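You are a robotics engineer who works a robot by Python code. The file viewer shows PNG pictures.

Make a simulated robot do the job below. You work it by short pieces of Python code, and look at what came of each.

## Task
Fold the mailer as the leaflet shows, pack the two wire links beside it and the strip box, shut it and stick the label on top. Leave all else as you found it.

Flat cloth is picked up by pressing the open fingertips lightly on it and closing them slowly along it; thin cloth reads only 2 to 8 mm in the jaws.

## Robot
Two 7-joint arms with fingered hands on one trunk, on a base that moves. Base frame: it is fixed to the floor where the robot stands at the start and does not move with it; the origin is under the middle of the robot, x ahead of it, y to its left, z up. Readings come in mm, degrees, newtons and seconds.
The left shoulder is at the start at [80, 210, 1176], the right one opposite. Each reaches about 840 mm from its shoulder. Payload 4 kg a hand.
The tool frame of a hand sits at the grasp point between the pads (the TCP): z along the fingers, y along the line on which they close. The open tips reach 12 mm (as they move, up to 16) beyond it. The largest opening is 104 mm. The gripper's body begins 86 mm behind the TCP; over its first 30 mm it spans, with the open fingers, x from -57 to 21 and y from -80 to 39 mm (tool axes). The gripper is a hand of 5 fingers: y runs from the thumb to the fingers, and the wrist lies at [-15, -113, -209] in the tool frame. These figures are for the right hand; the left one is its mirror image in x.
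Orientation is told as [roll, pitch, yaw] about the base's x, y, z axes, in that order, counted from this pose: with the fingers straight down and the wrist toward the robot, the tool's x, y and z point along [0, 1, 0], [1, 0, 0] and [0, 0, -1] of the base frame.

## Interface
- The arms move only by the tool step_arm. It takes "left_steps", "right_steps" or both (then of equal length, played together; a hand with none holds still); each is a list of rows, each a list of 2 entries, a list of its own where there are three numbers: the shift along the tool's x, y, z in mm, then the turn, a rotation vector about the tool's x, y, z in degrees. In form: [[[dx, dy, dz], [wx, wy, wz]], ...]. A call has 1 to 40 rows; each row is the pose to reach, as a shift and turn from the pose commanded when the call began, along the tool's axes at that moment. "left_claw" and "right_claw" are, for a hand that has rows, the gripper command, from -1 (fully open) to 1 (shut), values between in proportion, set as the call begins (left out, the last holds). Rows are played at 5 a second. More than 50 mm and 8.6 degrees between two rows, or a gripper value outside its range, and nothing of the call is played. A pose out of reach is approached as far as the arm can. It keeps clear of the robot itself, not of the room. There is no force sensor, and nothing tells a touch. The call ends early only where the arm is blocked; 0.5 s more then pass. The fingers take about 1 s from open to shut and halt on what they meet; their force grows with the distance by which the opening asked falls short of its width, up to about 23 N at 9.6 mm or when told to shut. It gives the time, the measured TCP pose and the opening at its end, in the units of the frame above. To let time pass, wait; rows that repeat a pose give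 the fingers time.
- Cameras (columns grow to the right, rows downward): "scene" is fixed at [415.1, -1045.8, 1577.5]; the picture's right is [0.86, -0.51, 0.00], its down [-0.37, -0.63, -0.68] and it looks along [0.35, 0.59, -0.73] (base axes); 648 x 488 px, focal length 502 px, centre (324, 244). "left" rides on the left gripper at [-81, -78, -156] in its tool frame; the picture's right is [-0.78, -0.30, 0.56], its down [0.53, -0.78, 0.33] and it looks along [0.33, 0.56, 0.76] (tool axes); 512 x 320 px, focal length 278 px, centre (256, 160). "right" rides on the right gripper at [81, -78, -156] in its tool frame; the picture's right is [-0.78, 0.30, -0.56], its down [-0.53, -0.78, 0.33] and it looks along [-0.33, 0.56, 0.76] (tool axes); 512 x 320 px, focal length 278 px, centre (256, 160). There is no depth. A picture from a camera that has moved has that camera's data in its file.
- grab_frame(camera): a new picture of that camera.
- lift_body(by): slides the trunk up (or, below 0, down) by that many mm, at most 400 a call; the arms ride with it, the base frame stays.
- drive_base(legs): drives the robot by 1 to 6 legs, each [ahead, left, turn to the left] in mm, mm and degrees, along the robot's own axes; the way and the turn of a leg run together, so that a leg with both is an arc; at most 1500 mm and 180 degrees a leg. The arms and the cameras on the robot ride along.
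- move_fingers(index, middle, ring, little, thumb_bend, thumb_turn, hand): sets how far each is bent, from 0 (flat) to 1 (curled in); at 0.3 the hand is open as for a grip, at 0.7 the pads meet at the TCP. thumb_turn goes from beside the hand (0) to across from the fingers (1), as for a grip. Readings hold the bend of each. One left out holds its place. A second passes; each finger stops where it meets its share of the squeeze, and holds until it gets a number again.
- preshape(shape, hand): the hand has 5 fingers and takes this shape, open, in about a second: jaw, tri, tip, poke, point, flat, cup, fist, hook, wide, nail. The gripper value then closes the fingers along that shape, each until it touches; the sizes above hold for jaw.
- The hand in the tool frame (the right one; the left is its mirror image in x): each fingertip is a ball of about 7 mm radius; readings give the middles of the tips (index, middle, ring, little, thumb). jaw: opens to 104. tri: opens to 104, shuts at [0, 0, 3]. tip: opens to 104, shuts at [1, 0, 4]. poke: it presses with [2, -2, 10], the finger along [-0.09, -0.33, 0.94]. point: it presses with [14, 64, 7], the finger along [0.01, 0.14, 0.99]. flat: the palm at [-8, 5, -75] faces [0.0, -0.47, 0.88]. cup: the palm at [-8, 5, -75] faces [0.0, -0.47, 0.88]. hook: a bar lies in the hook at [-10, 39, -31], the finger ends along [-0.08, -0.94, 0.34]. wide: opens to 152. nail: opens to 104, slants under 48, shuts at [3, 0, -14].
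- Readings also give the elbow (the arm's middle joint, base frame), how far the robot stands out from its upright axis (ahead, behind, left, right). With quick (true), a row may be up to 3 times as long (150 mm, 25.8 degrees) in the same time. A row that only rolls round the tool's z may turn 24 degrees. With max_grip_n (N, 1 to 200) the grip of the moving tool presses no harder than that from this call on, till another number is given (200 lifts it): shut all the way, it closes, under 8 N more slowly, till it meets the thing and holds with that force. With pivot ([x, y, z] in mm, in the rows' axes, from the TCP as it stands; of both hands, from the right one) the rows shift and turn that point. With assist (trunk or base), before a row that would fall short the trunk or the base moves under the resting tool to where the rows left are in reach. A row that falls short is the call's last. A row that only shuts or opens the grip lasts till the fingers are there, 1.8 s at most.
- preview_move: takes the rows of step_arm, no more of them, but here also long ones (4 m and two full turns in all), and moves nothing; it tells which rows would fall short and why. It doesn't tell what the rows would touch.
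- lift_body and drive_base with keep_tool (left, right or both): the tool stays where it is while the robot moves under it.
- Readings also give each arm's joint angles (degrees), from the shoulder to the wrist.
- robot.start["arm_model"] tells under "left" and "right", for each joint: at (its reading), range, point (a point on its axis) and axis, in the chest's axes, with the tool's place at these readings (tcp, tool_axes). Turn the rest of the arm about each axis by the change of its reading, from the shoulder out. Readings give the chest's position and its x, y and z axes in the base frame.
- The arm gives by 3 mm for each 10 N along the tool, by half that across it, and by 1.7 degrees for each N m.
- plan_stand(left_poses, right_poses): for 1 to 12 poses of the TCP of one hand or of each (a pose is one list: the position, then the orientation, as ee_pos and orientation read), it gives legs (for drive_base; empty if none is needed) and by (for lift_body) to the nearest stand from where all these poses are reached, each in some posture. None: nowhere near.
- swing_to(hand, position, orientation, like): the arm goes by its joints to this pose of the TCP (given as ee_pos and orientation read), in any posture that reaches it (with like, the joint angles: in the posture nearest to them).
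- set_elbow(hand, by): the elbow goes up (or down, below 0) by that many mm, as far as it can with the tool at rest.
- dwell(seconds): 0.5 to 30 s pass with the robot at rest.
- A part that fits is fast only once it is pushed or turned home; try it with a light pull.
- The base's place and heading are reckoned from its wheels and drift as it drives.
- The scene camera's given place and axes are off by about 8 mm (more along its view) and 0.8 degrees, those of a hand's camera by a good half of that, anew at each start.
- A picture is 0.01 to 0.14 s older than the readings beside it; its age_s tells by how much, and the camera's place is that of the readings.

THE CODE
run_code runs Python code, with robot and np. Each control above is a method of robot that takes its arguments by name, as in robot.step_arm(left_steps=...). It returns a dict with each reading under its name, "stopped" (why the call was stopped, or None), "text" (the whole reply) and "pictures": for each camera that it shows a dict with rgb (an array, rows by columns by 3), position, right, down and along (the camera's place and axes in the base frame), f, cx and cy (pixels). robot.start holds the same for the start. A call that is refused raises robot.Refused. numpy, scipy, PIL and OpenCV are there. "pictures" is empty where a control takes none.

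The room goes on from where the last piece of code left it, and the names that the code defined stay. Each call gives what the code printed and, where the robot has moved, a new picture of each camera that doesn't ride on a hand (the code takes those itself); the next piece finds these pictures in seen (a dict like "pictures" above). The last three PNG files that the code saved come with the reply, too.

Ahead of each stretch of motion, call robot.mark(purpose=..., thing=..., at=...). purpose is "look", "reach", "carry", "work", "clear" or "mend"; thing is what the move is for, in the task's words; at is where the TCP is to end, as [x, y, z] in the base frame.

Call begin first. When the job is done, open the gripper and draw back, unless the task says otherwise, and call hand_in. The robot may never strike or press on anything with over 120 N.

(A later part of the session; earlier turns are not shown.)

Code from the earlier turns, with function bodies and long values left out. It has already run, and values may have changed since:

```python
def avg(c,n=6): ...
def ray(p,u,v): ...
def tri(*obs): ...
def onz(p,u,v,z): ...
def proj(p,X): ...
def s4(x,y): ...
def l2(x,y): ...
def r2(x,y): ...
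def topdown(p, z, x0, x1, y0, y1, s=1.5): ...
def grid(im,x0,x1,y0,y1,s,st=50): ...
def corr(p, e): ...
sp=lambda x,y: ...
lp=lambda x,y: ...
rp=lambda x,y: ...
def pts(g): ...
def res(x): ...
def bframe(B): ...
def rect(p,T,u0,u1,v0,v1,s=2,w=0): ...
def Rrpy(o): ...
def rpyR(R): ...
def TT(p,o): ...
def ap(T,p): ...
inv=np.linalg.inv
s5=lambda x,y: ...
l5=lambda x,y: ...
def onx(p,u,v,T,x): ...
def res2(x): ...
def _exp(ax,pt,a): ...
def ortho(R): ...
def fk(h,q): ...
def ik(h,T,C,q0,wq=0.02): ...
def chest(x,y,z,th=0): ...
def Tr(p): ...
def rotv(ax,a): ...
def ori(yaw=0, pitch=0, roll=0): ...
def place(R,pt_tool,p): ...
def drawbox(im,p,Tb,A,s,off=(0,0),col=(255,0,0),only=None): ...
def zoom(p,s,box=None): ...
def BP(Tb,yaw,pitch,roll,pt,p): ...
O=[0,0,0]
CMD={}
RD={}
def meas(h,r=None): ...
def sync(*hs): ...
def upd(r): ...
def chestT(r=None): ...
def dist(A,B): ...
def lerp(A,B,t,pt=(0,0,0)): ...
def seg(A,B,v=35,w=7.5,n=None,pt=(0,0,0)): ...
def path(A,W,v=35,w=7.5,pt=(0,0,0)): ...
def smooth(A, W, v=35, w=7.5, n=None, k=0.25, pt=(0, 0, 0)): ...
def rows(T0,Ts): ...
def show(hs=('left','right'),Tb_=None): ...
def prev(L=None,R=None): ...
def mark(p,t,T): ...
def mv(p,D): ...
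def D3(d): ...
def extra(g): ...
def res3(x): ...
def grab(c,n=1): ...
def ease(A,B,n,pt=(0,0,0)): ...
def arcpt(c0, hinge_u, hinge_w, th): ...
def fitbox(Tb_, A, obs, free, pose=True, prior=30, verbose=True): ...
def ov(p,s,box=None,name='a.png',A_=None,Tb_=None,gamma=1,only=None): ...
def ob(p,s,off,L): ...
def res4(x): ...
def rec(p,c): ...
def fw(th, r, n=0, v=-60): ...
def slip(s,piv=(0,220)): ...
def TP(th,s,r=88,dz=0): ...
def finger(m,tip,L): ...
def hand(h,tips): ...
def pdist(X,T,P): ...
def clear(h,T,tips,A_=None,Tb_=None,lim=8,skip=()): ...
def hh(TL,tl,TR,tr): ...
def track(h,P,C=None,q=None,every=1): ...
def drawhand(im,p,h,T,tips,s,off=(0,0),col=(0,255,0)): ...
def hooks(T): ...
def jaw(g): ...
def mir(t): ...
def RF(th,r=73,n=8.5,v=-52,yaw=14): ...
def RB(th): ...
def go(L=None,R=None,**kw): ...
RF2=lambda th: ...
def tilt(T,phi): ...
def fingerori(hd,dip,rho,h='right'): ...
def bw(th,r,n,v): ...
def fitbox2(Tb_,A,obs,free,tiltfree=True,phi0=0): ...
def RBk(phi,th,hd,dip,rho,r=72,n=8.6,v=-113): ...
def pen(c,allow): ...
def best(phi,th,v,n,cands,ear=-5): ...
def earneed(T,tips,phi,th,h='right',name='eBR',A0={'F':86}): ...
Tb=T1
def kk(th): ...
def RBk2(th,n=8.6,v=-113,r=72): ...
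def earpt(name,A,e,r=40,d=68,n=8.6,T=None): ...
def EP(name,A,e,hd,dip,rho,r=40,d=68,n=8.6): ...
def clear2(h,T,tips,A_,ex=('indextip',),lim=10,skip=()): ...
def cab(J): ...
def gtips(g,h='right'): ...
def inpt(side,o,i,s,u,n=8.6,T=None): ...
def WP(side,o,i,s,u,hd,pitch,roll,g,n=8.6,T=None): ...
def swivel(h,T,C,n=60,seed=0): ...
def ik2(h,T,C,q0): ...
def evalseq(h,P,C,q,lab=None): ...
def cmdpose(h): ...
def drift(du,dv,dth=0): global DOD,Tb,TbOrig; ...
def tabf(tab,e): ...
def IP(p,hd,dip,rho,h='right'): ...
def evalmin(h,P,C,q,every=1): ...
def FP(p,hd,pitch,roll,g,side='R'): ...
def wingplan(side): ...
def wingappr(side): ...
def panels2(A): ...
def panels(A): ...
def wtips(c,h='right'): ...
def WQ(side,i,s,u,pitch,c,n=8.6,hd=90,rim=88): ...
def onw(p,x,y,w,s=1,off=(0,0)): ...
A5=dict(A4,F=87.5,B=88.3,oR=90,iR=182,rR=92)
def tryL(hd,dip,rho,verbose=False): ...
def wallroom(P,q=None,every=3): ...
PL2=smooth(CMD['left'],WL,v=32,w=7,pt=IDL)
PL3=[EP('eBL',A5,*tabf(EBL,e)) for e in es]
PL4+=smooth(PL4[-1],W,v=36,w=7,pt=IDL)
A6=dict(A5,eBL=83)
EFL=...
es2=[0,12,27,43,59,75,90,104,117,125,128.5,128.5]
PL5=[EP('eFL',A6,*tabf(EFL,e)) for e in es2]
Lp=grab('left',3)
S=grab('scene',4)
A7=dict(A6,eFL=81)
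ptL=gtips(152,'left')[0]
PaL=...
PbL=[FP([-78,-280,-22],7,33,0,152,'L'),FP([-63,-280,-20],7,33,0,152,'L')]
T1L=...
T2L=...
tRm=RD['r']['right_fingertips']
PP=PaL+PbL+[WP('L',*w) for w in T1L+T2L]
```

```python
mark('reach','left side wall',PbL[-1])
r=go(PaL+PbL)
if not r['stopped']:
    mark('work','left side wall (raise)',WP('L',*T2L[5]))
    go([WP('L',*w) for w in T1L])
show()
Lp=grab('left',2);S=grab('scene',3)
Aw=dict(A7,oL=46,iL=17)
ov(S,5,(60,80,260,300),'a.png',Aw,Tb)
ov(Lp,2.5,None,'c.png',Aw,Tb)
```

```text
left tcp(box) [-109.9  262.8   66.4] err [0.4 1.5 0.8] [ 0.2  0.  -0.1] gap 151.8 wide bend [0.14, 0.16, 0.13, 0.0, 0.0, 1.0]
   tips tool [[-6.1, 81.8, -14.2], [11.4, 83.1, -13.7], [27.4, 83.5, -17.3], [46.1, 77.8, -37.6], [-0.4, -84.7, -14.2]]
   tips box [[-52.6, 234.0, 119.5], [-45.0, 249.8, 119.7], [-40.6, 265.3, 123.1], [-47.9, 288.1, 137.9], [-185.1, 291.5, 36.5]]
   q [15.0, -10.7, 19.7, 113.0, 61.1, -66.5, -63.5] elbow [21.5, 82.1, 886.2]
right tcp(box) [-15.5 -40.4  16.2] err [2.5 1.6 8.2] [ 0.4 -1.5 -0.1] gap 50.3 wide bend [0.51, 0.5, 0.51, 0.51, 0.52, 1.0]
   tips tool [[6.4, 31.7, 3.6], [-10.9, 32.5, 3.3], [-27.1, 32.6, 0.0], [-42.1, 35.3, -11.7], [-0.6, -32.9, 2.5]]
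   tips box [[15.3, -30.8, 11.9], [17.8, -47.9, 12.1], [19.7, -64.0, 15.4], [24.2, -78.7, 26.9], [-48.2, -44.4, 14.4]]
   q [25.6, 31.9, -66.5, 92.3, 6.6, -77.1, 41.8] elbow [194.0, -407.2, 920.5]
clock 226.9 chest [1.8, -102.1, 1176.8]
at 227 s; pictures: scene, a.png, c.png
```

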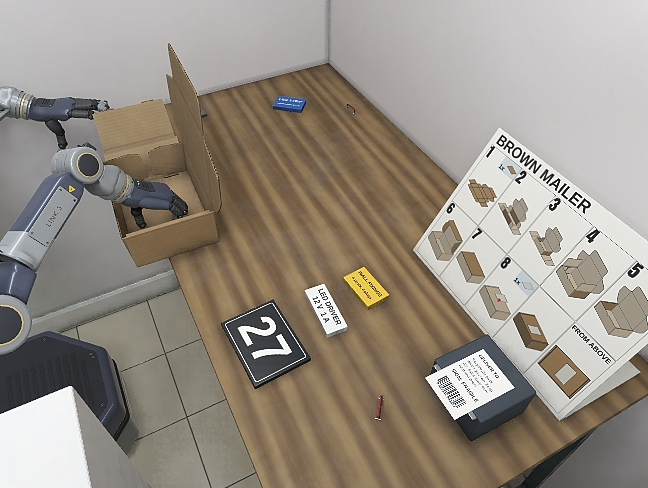

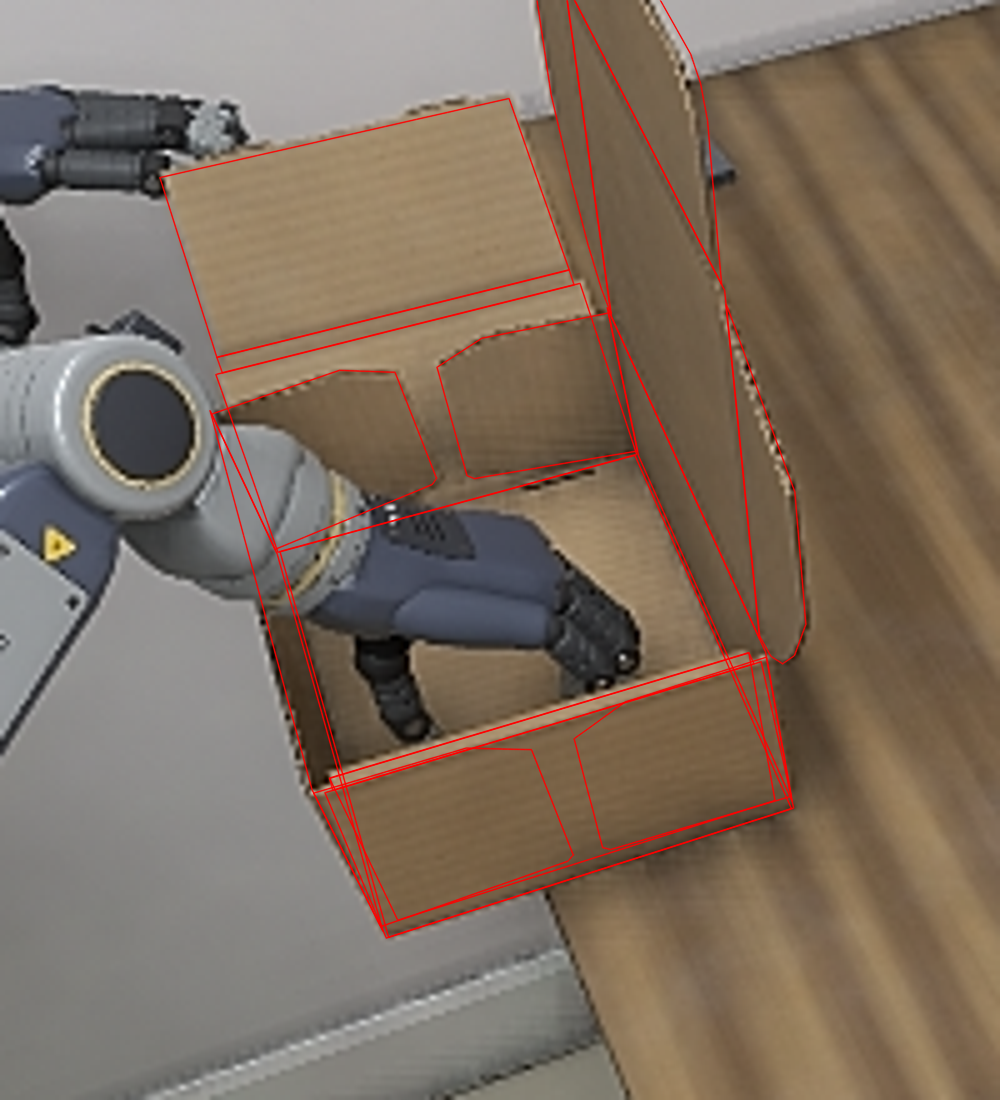

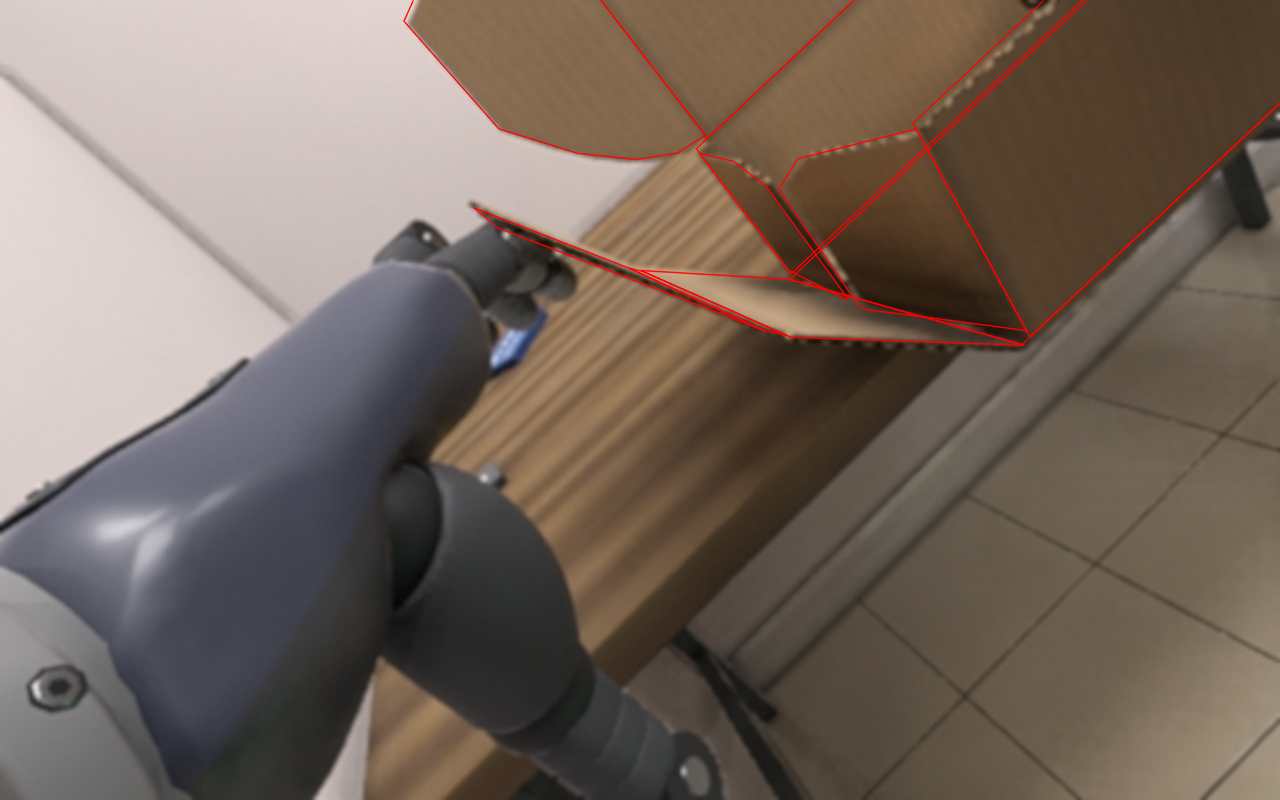

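```python
mark('work','left inner side wall (roll over)',WP('L',*T2L[-1]))
go([WP('L',*w) for w in T2L],None,lc=0.105)
show(('left',))
Lp=grab('left',2);S=grab('scene',3);Rp=grab('right',2)
A8=dict(A7,eBL=90,eFL=90)
Aw=dict(A8,oL=90,iL=103,rL=75)
ov(S,5,(60,80,260,300),'a.png',Aw,Tb)
ov(Rp,2.5,None,'b.png',Aw,Tb)
ov(Lp,2.5,None,'c.png',Aw,Tb)
```

```text
left tcp(box) [-16.3 107.9  76.1] err [-0.9 -1.1  1.3] [-0.1 -0.3 -0.1] gap 67.9 wide bend [0.43, 0.43, 0.44, 0.44, 0.45, 0.99]
   tips tool [[-5.8, 41.8, 4.3], [11.0, 41.9, 4.8], [27.9, 41.5, 0.4], [41.5, 42.8, -12.5], [0.1, -42.1, 3.6]]
   tips box [[-20.8, 67.2, 87.1], [-4.0, 67.5, 86.8], [12.8, 70.0, 90.8], [26.2, 73.9, 103.4], [-17.4, 145.9, 57.6]]
   q [6.9, 37.8, 1.2, 64.4, 59.0, -103.5, -84.3] elbow [262.2, 113.5, 926.1]
clock 229.8 chest [2.6, -101.1, 1176.6]
at 230 s; pictures: scene, a.png, b.png, c.png
```

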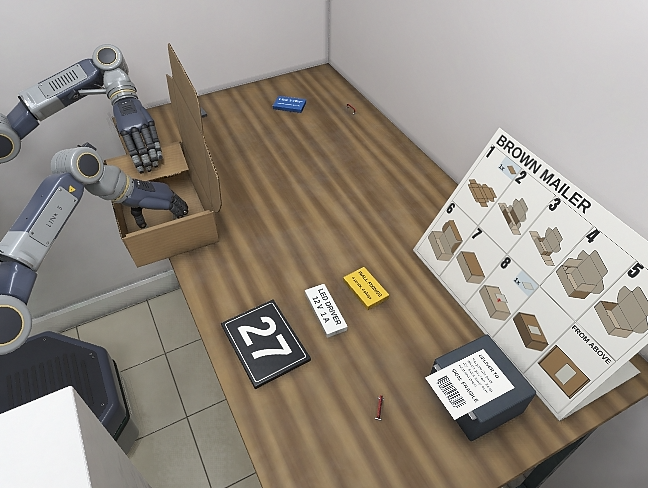

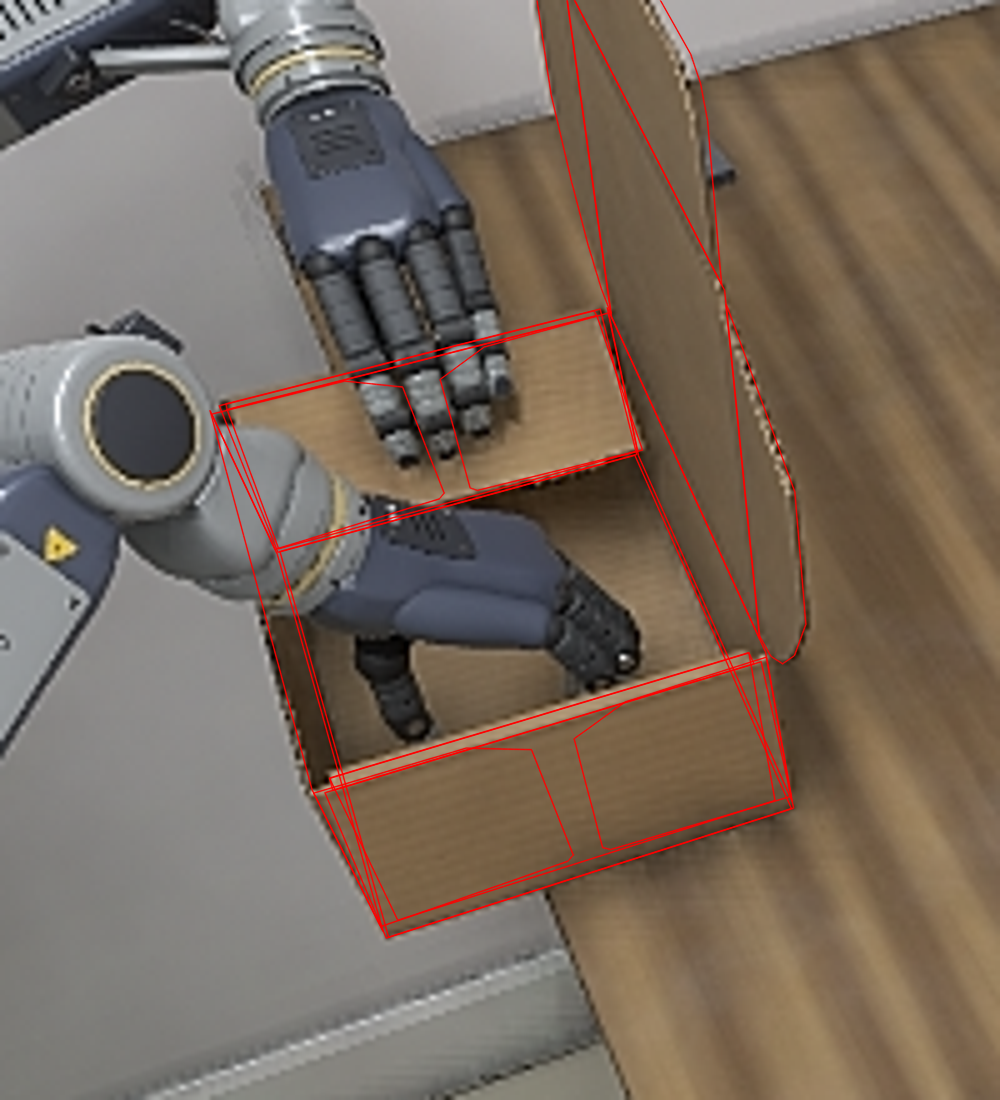

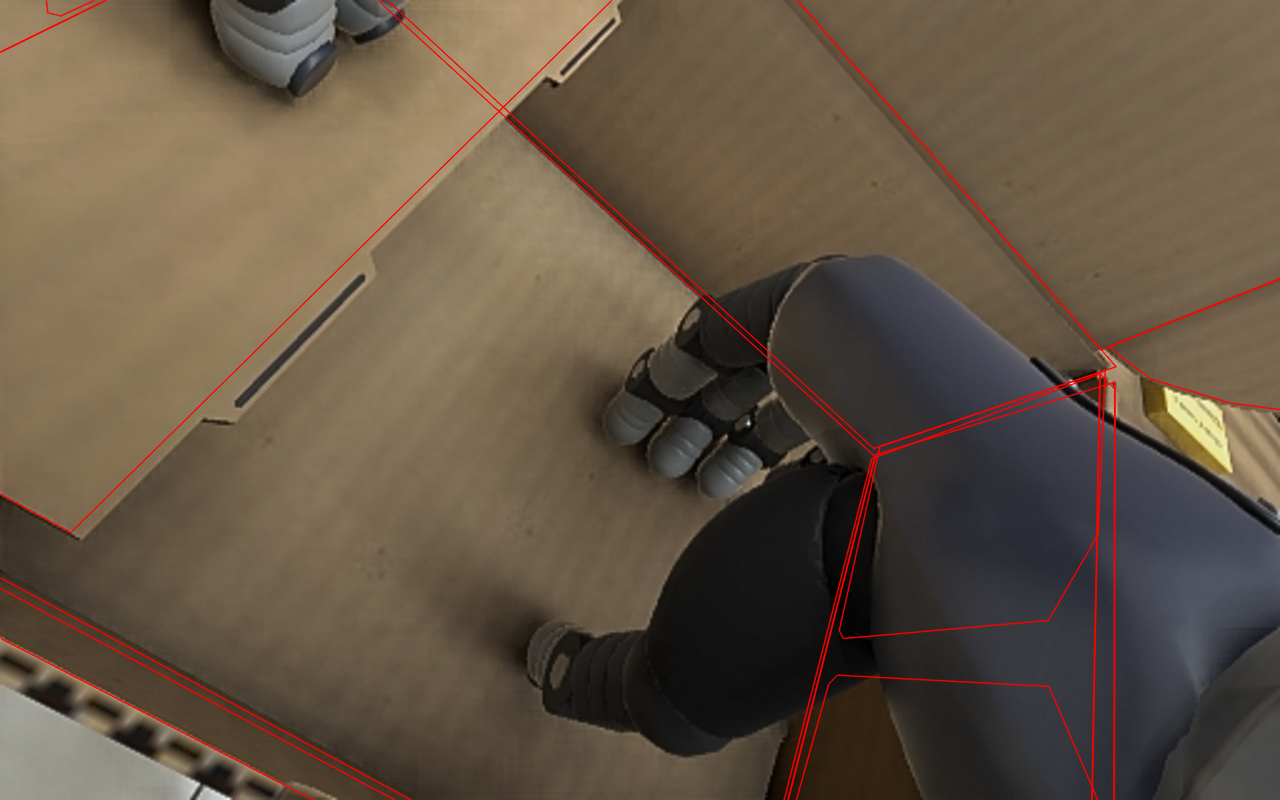

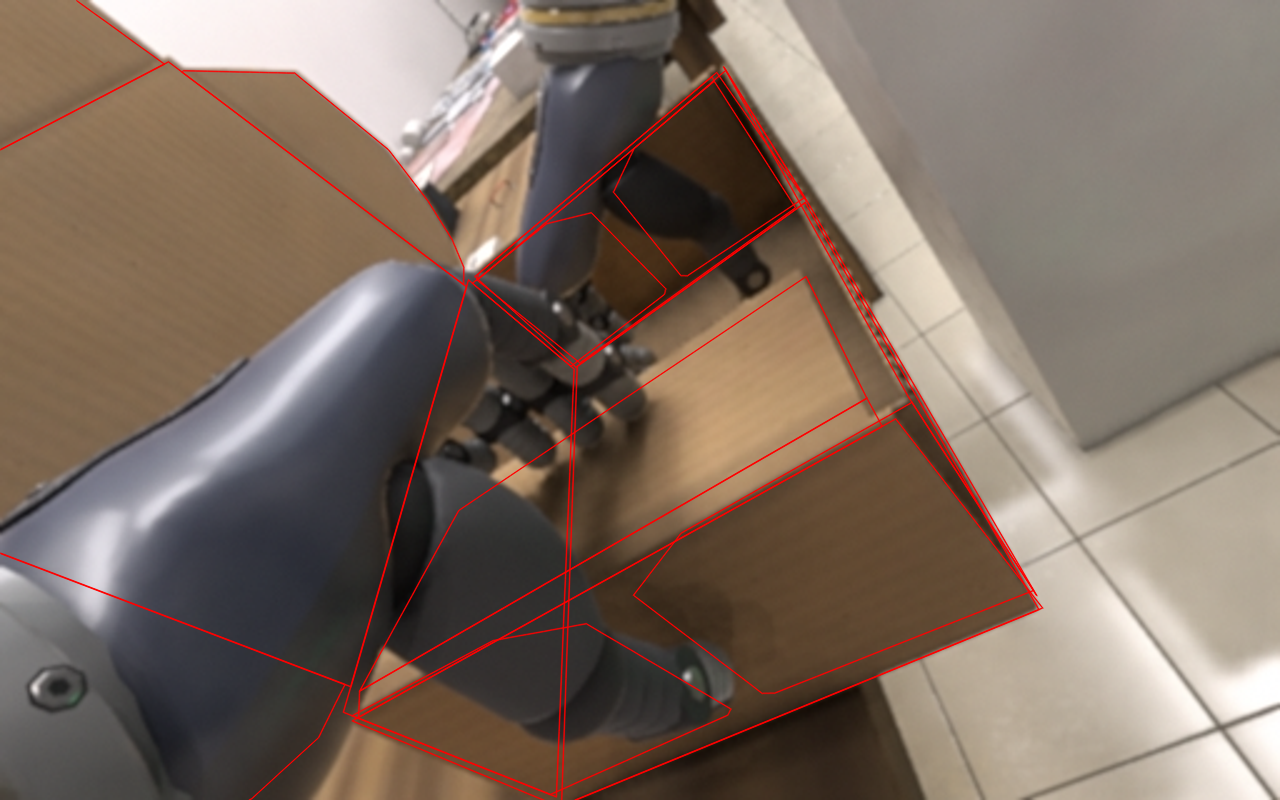

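```python
T3=[(118,56,-20,15,0.25),(131,55,-20,8,0.38),(142,55,-20,3,0.49),(148,55,-20,0,0.49)]
P=[WQ('L',*w,hd=89) for w in T3]
mark('work','left inner side wall (roll down)',P[-1])
go(P,None,lc=0.49,max_grip_n=7.5)
show(('left',))
pv=[0,2,2]
P=[BP(Tb,-90,0,0,O,[-14,v_,w_]) for v_,w_ in((120,46),(124,41),(127,38),(129,36.5),(129.5,36.5))]
p0=ap(inv(Tb)@P[-1],pv)
P+=[BP(Tb,-90,pt_,0,pv,p0+[0,dv,dw]) for pt_,dv,dw in((4,0.5,1),(8,1,2),(12,1.5,3.5),(15,2,5),(16,2.5,6),(16,2.5,6),(16,2.5,6))]
mark('work','left inner side wall (tabs into slots)',P[-1])
go(P,None,lc=1.0,max_grip_n=200)
show()
Lp=grab('left',2);S=grab('scene',4);Rp=grab('right',3)
Aw=dict(A8,oL=90,iL=181,rL=90)
ov(S,7,(90,110,230,250),'a.png',gamma=0.8)
ov(Rp,5,(0,0,240,170),'b.png',Aw,Tb,gamma=0.7,only=['iL','base'])
ov(Lp,2.5,None,'c.png',Aw,Tb)
```

```text
left tcp(box) [-15.2 113.9  52.2] err [-0.3 -1.   0.4] [ 0.1 -0.1 -0.2] gap 49.0 wide bend [0.49, 0.48, 0.5, 0.53, 0.55, 1.0]
   tips tool [[-6.2, 33.8, 4.3], [10.9, 35.1, 4.4], [27.6, 33.4, -0.5], [42.7, 31.8, -11.5], [-0.1, -26.7, 3.4]]
   tips box [[-20.9, 80.0, 47.8], [-3.8, 79.0, 47.8], [12.9, 80.9, 52.7], [27.9, 82.7, 63.7], [-15.7, 140.6, 48.8]]
   q [4.4, 39.8, -8.0, 68.2, 43.3, -102.9, -78.0] elbow [269.6, 110.6, 933.7]
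clock 231.1 chest [2.3, -102.4, 1176.8]
left tcp(box) [-15.7 130.6  38.5] err [-1.7 -1.9 -3.4] [ 0.4  0.1 -0.3] gap 24.2 wide bend [0.58, 0.58, 0.59, 0.61, 0.63, 1.0]
   tips tool [[-7.3, 21.3, 4.8], [11.5, 22.6, 4.0], [28.0, 23.1, 0.0], [42.3, 22.3, -11.7], [0.2, -10.7, 0.5]]
   tips box [[-23.1, 108.9, 39.6], [-4.3, 107.7, 40.7], [12.2, 108.2, 44.7], [26.6, 112.1, 55.7], [-15.4, 140.8, 35.1]]
   q [9.0, 38.7, -1.7, 59.0, 54.4, -103.1, -90.2] elbow [260.9, 119.1, 929.9]
right tcp(box) [-15.4 -40.2  16.4] err [2.6 1.8 8.4] [ 0.5 -1.5  0.2] gap 50.8 wide bend [0.5, 0.5, 0.51, 0.51, 0.52, 1.0]
   tips tool [[5.8, 33.4, 3.6], [-11.7, 33.4, 4.4], [-27.1, 32.6, 0.0], [-42.1, 35.3, -11.7], [-0.6, -32.9, 2.5]]
   tips box [[17.1, -30.8, 12.1], [19.0, -48.2, 11.2], [20.0, -63.6, 15.5], [24.6, -78.3, 27.1], [-48.0, -44.3, 14.6]]
   q [25.7, 31.8, -66.6, 92.6, 6.5, -77.1, 41.7] elbow [195.1, -402.5, 918.6]
clock 234.3 chest [4.3, -101.5, 1177.3]
at 234 s; pictures: scene, a.png, b.png, c.png
```

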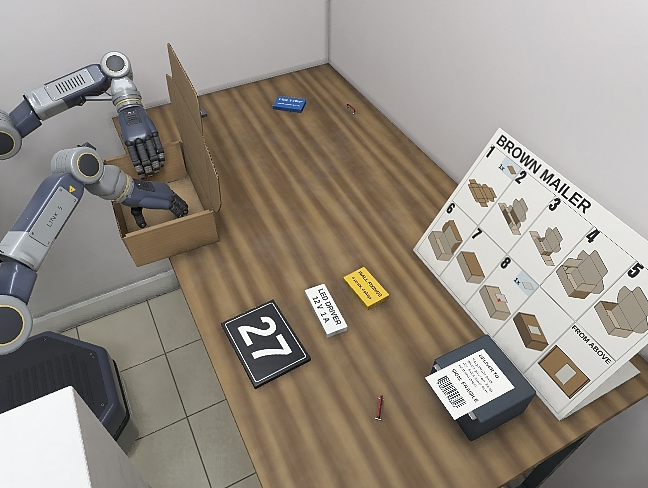

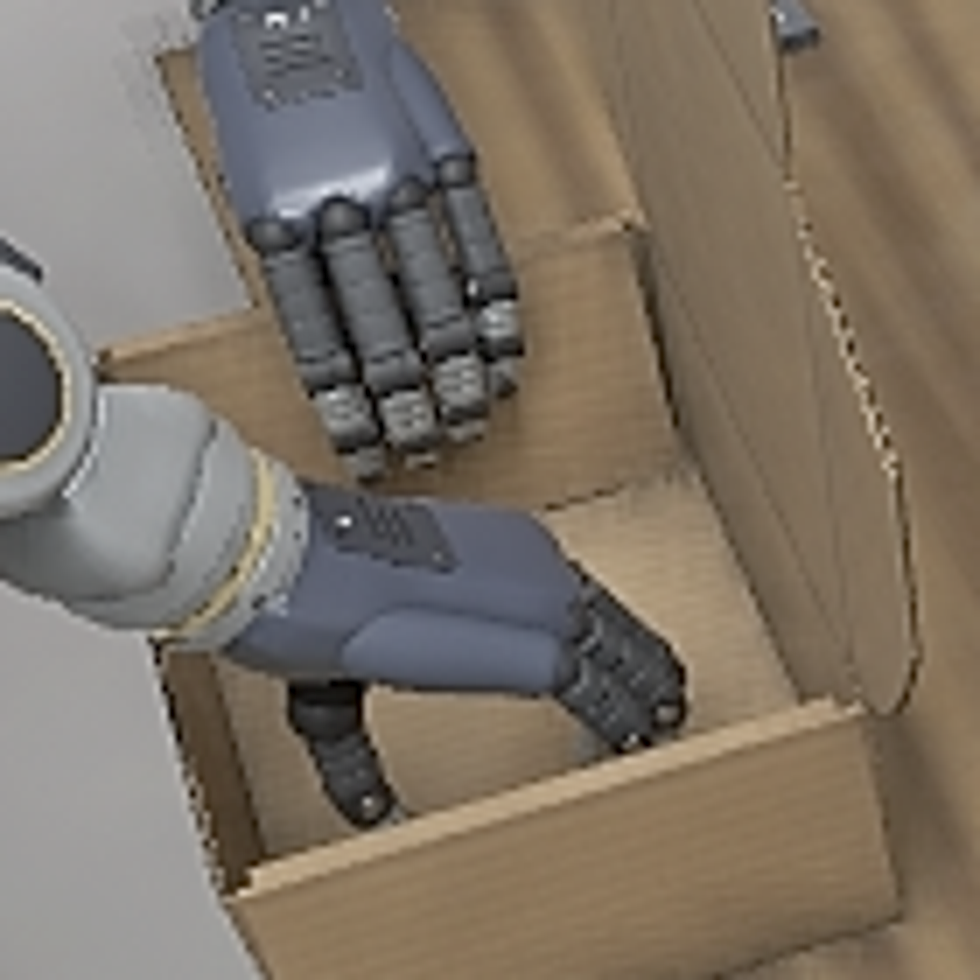

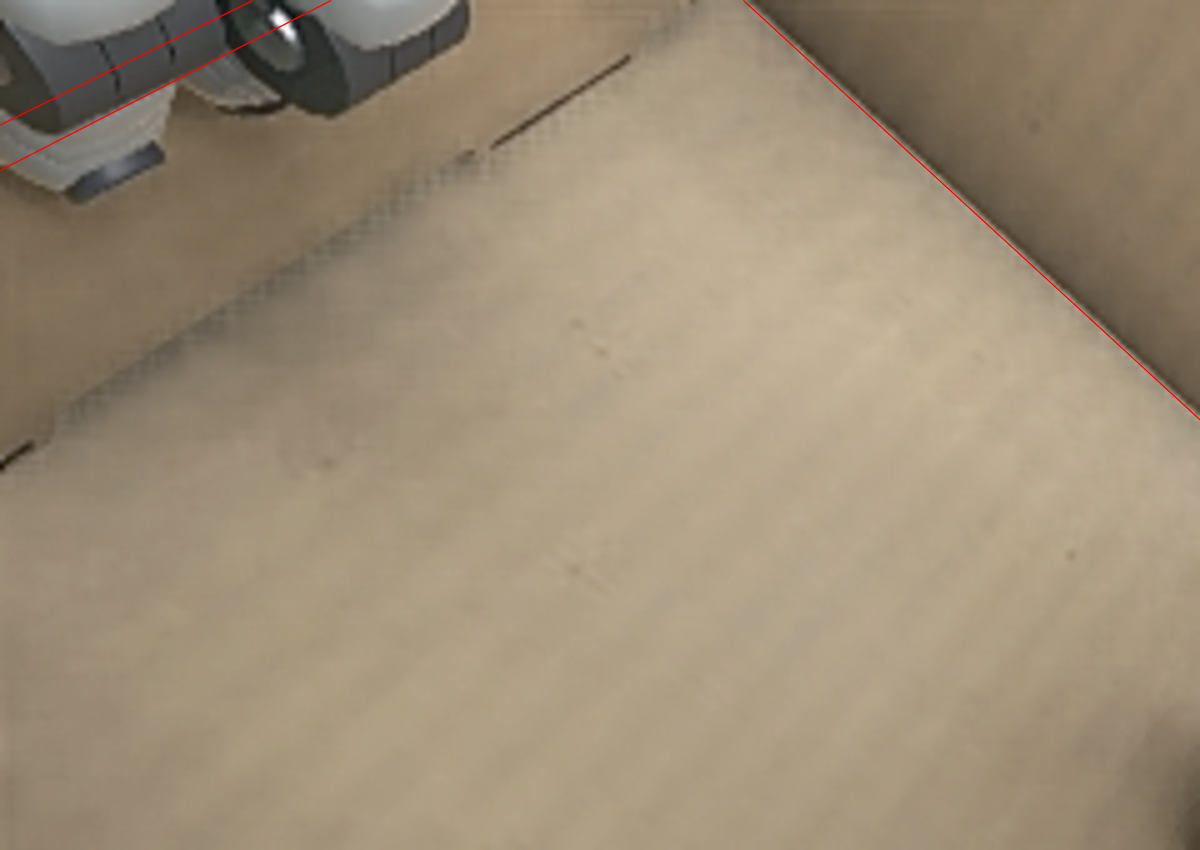

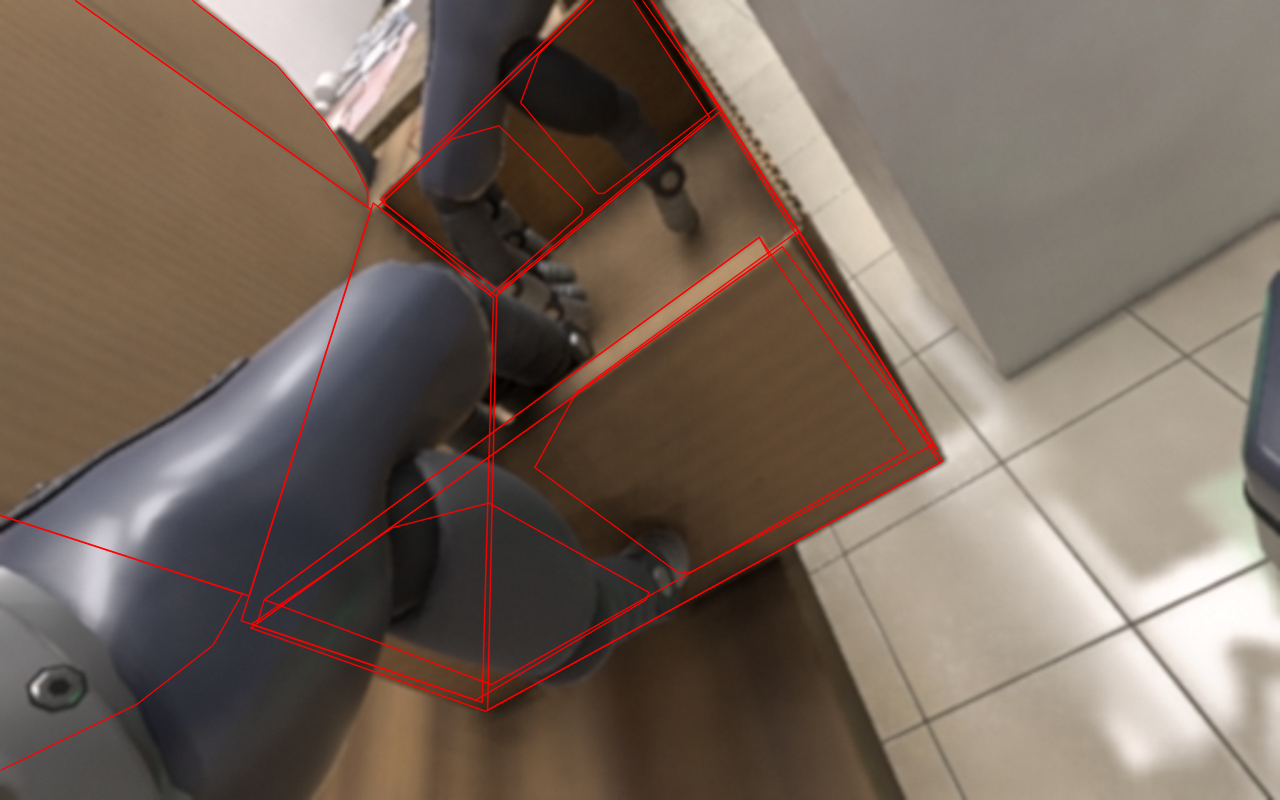

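```python
P=[BP(Tb,-90,pt_,0,pv,p0+[0,dv,dw]) for pt_,dv,dw in((10,1,3),(3,0,1.5),(-2,0,1),(-2,0,1),(2,0.5,2),(6,1,3),(10,1.5,4),(13,2,5.5),(16,2.5,7),(16,2.5,7.5),(16,2.5,7.5))]
go(P)
show(('left',))
S=grab('scene',4);Rp=grab('right',3)
ov(S,7,(90,110,230,250),'a.png',gamma=0.8)
ov(Rp,5,(0,0,240,170),'b.png',Aw,Tb,gamma=0.7,only=['iL','base'])
```

```text
left tcp(box) [-15.3 132.2  38.7] err [-1.3 -0.3 -4.7] [ 0.8  0.5 -0.5] gap 19.7 wide bend [0.61, 0.61, 0.61, 0.62, 0.65, 1.0]
   tips tool [[-5.7, 19.4, 4.4], [11.3, 20.2, 3.7], [27.5, 20.1, -0.8], [43.3, 19.3, -12.3], [-0.6, -9.9, 0.3]]
   tips box [[-21.2, 112.3, 39.6], [-4.2, 111.6, 40.3], [12.1, 112.7, 44.5], [28.0, 116.4, 55.3], [-15.8, 141.6, 35.8]]
   q [9.1, 38.9, -1.9, 59.2, 54.2, -103.4, -89.8] elbow [263.8, 121.7, 930.6]
clock 236.6 chest [4.6, -101.4, 1177.2]
at 237 s; pictures: scene, a.png, b.png
```

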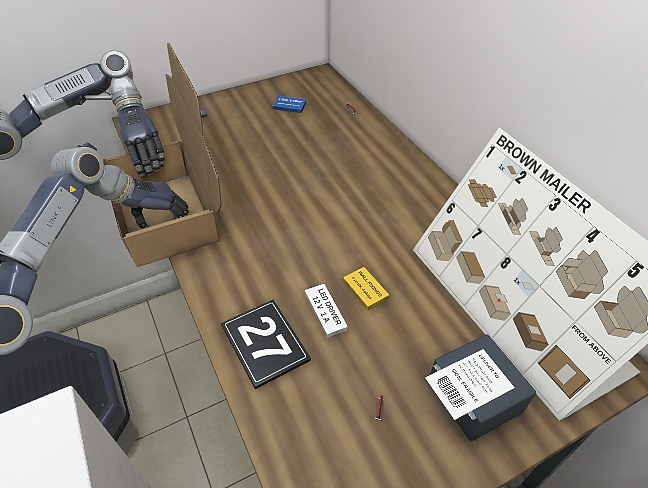

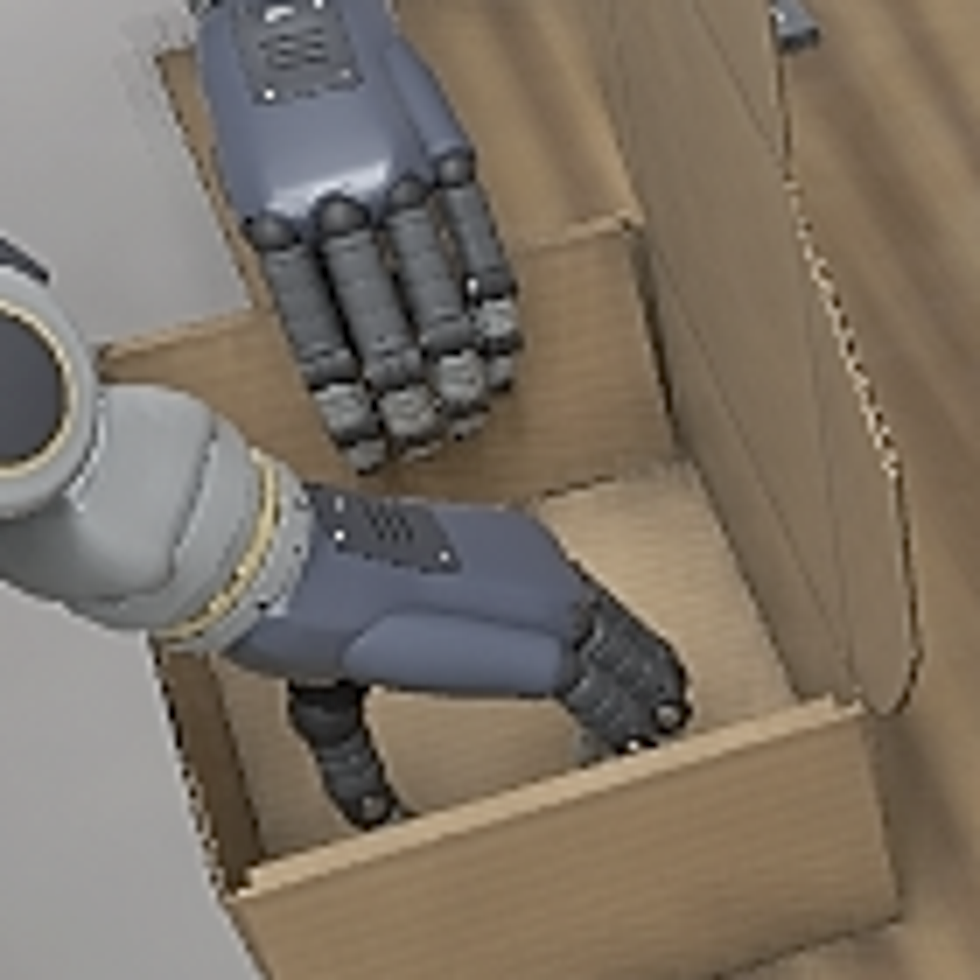

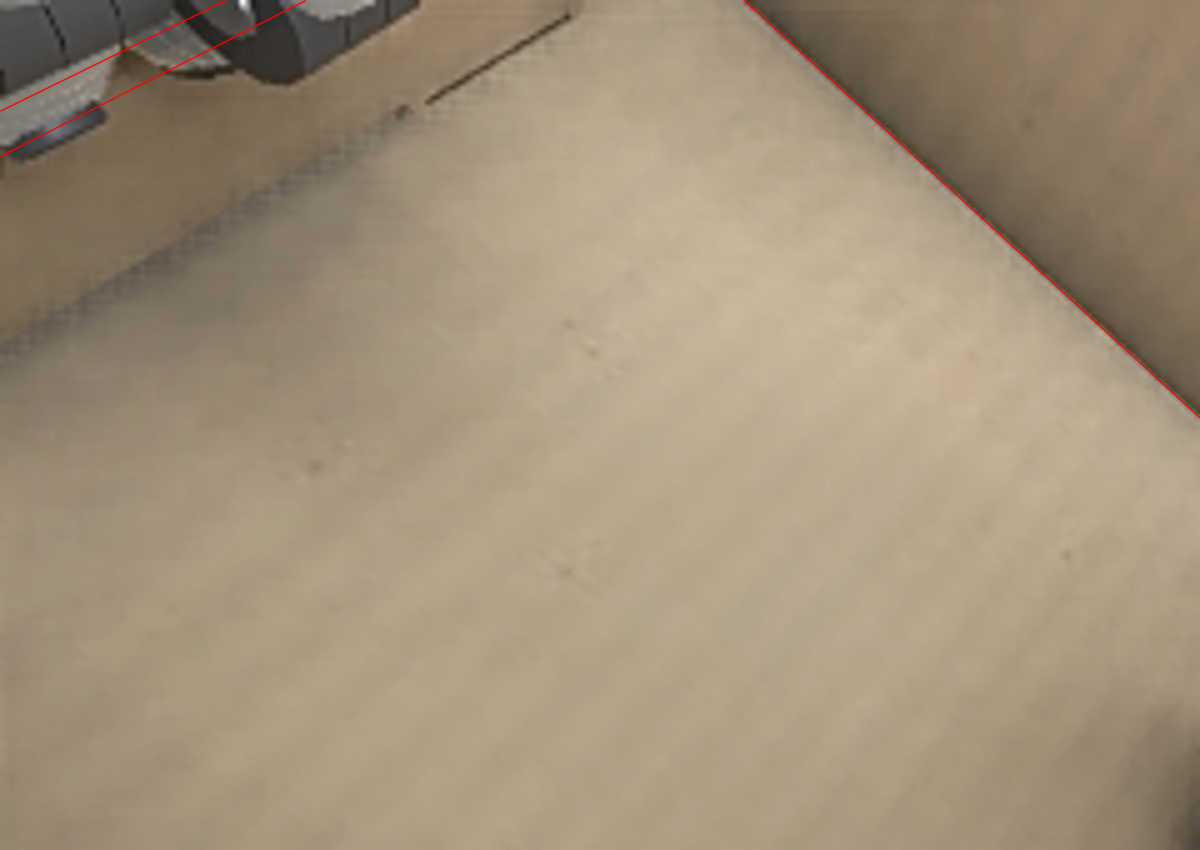

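```python
P=[BP(Tb,-90,pt_,0,pv,p0+[0,dv,dw]) for pt_,dv,dw in((17,4,7.5),(18,5.5,8),(18,7,8),(18,7,8),(18,7,8))]
go(P)
show()
S=grab('scene',4);Rp=grab('right',3)
ov(S,7,(90,110,230,250),'a.png',Aw,Tb,gamma=0.8,only=['oR','oL','F'])
ov(Rp,5,(0,0,240,170),'b.png',Aw,Tb,gamma=0.7,only=['iL','base'])
```

```text
left tcp(box) [-15.7 135.8  39.1] err [-1.7 -1.2 -4.7] [ 0.9  0.3 -0.3] gap 16.6 wide bend [0.62, 0.62, 0.62, 0.62, 0.65, 1.0]
   tips tool [[-6.7, 16.9, 3.7], [10.4, 17.9, 4.0], [28.0, 18.8, 0.2], [43.3, 19.3, -12.3], [-0.6, -9.2, 0.6]]
   tips box [[-22.4, 118.6, 40.6], [-5.4, 117.5, 40.5], [12.3, 117.7, 44.3], [27.6, 120.8, 56.3], [-16.2, 144.5, 35.8]]
   q [9.9, 39.0, -1.1, 57.8, 55.5, -103.8, -91.2] elbow [264.5, 125.2, 928.0]
right tcp(box) [-16.2 -39.9  16.4] err [1.8 2.1 8.4] [ 0.5 -1.2  0.3] gap 48.6 wide bend [0.51, 0.51, 0.51, 0.51, 0.52, 1.0]
   tips tool [[5.8, 31.3, 3.6], [-11.0, 32.2, 3.4], [-27.1, 32.6, 0.0], [-42.1, 35.3, -11.7], [-0.6, -32.9, 2.5]]
   tips box [[14.2, -30.7, 12.0], [16.9, -47.3, 12.1], [19.2, -63.2, 15.4], [23.8, -77.9, 26.9], [-48.9, -44.1, 14.8]]
   q [25.6, 31.9, -66.6, 92.5, 6.8, -77.1, 41.7] elbow [194.4, -407.9, 914.8]
clock 237.9 chest [4.1, -101.2, 1177.3]
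at 238 s; pictures: scene, a.png, b.png
```

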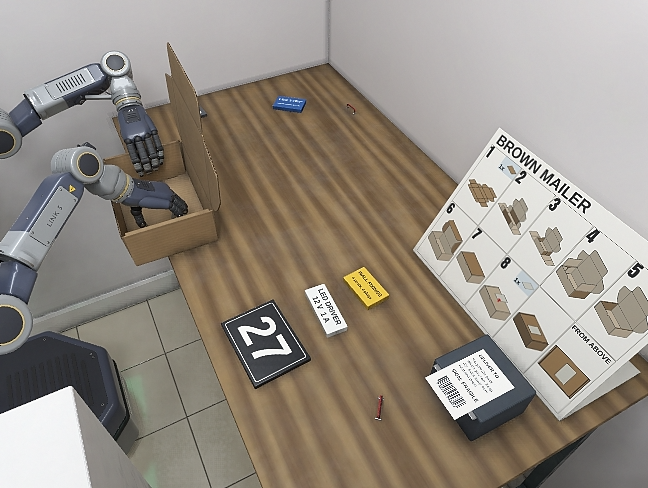

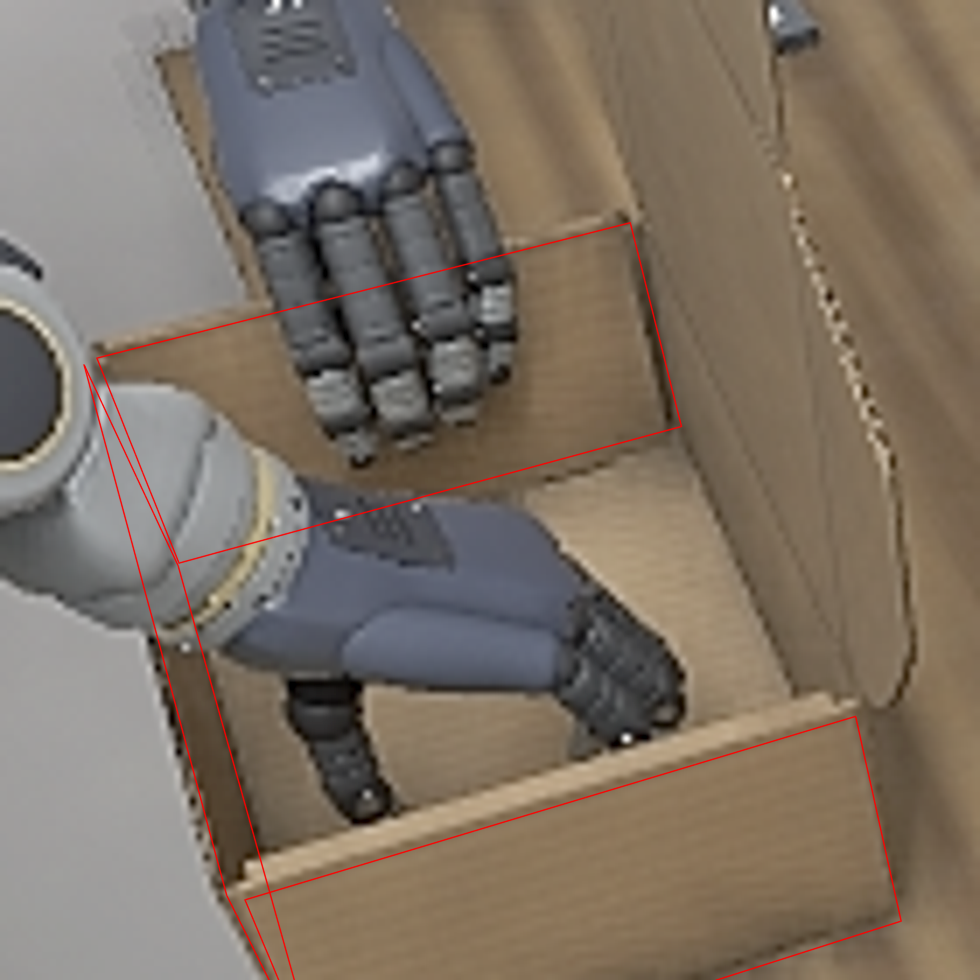

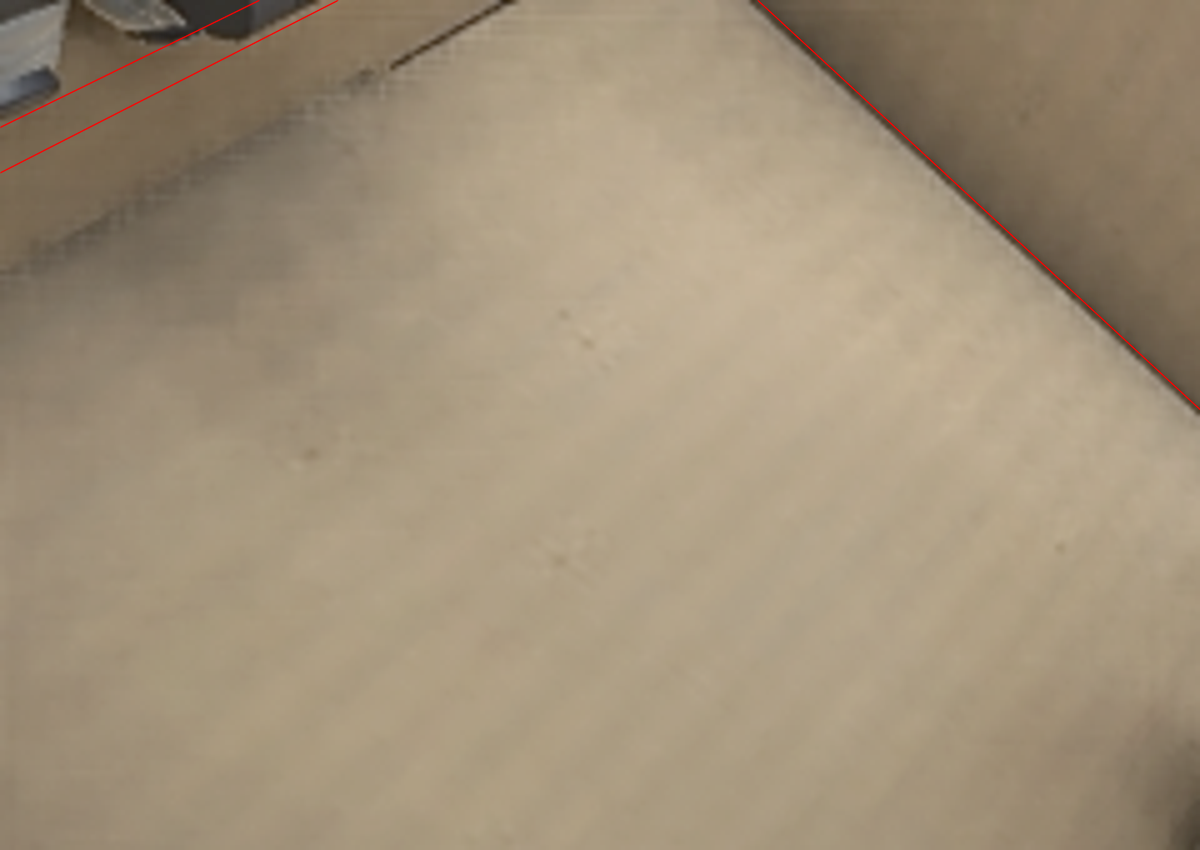

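```python
print([onw(Rp,x,y,3.5,5) for x,y in((392,67),(512,2))])
P=[BP(Tb,-90,pt_,0,pv,p0+[0,dv,dw]) for pt_,dv,dw in((11,5.5,5),(4,4.5,3),(-1,4.5,2),(3,4.5,3),(8,5,4),(12,5.5,5.5),(16,6,7),(17,6,7.5),(17,6,7.5))]
go(P)
show(('left',))
S=grab('scene',4);Rp=grab('right',3)
ov(S,7,(90,110,230,250),'a.png',gamma=0.8)
ov(Rp,5,(0,0,240,170),'b.png',Aw,Tb,gamma=0.7,only=['iL','base'])
```

```text
[array([ 31.1, 118.3,   3.5]), array([ 52.1, 118.1,   3.5])]
left tcp(box) [-13.9 136.5  40.2] err [ 0.1  0.5 -3.1] [ 0.4  0.2 -0.5] gap 14.5 wide bend [0.65, 0.64, 0.63, 0.64, 0.67, 1.0]
   tips tool [[-5.4, 15.1, 3.9], [10.6, 15.6, 2.6], [26.4, 16.4, -0.2], [42.6, 18.2, -11.9], [-1.2, -7.4, 0.8]]
   tips box [[-19.5, 121.0, 40.8], [-3.5, 120.7, 42.1], [12.3, 120.6, 45.0], [28.6, 122.1, 56.7], [-15.1, 143.4, 37.3]]
   q [9.8, 39.4, -1.4, 57.9, 55.1, -103.8, -91.1] elbow [267.9, 125.6, 931.2]
clock 240.0 chest [3.7, -101.0, 1175.4]
at 240 s; pictures: scene, a.png, b.png
```

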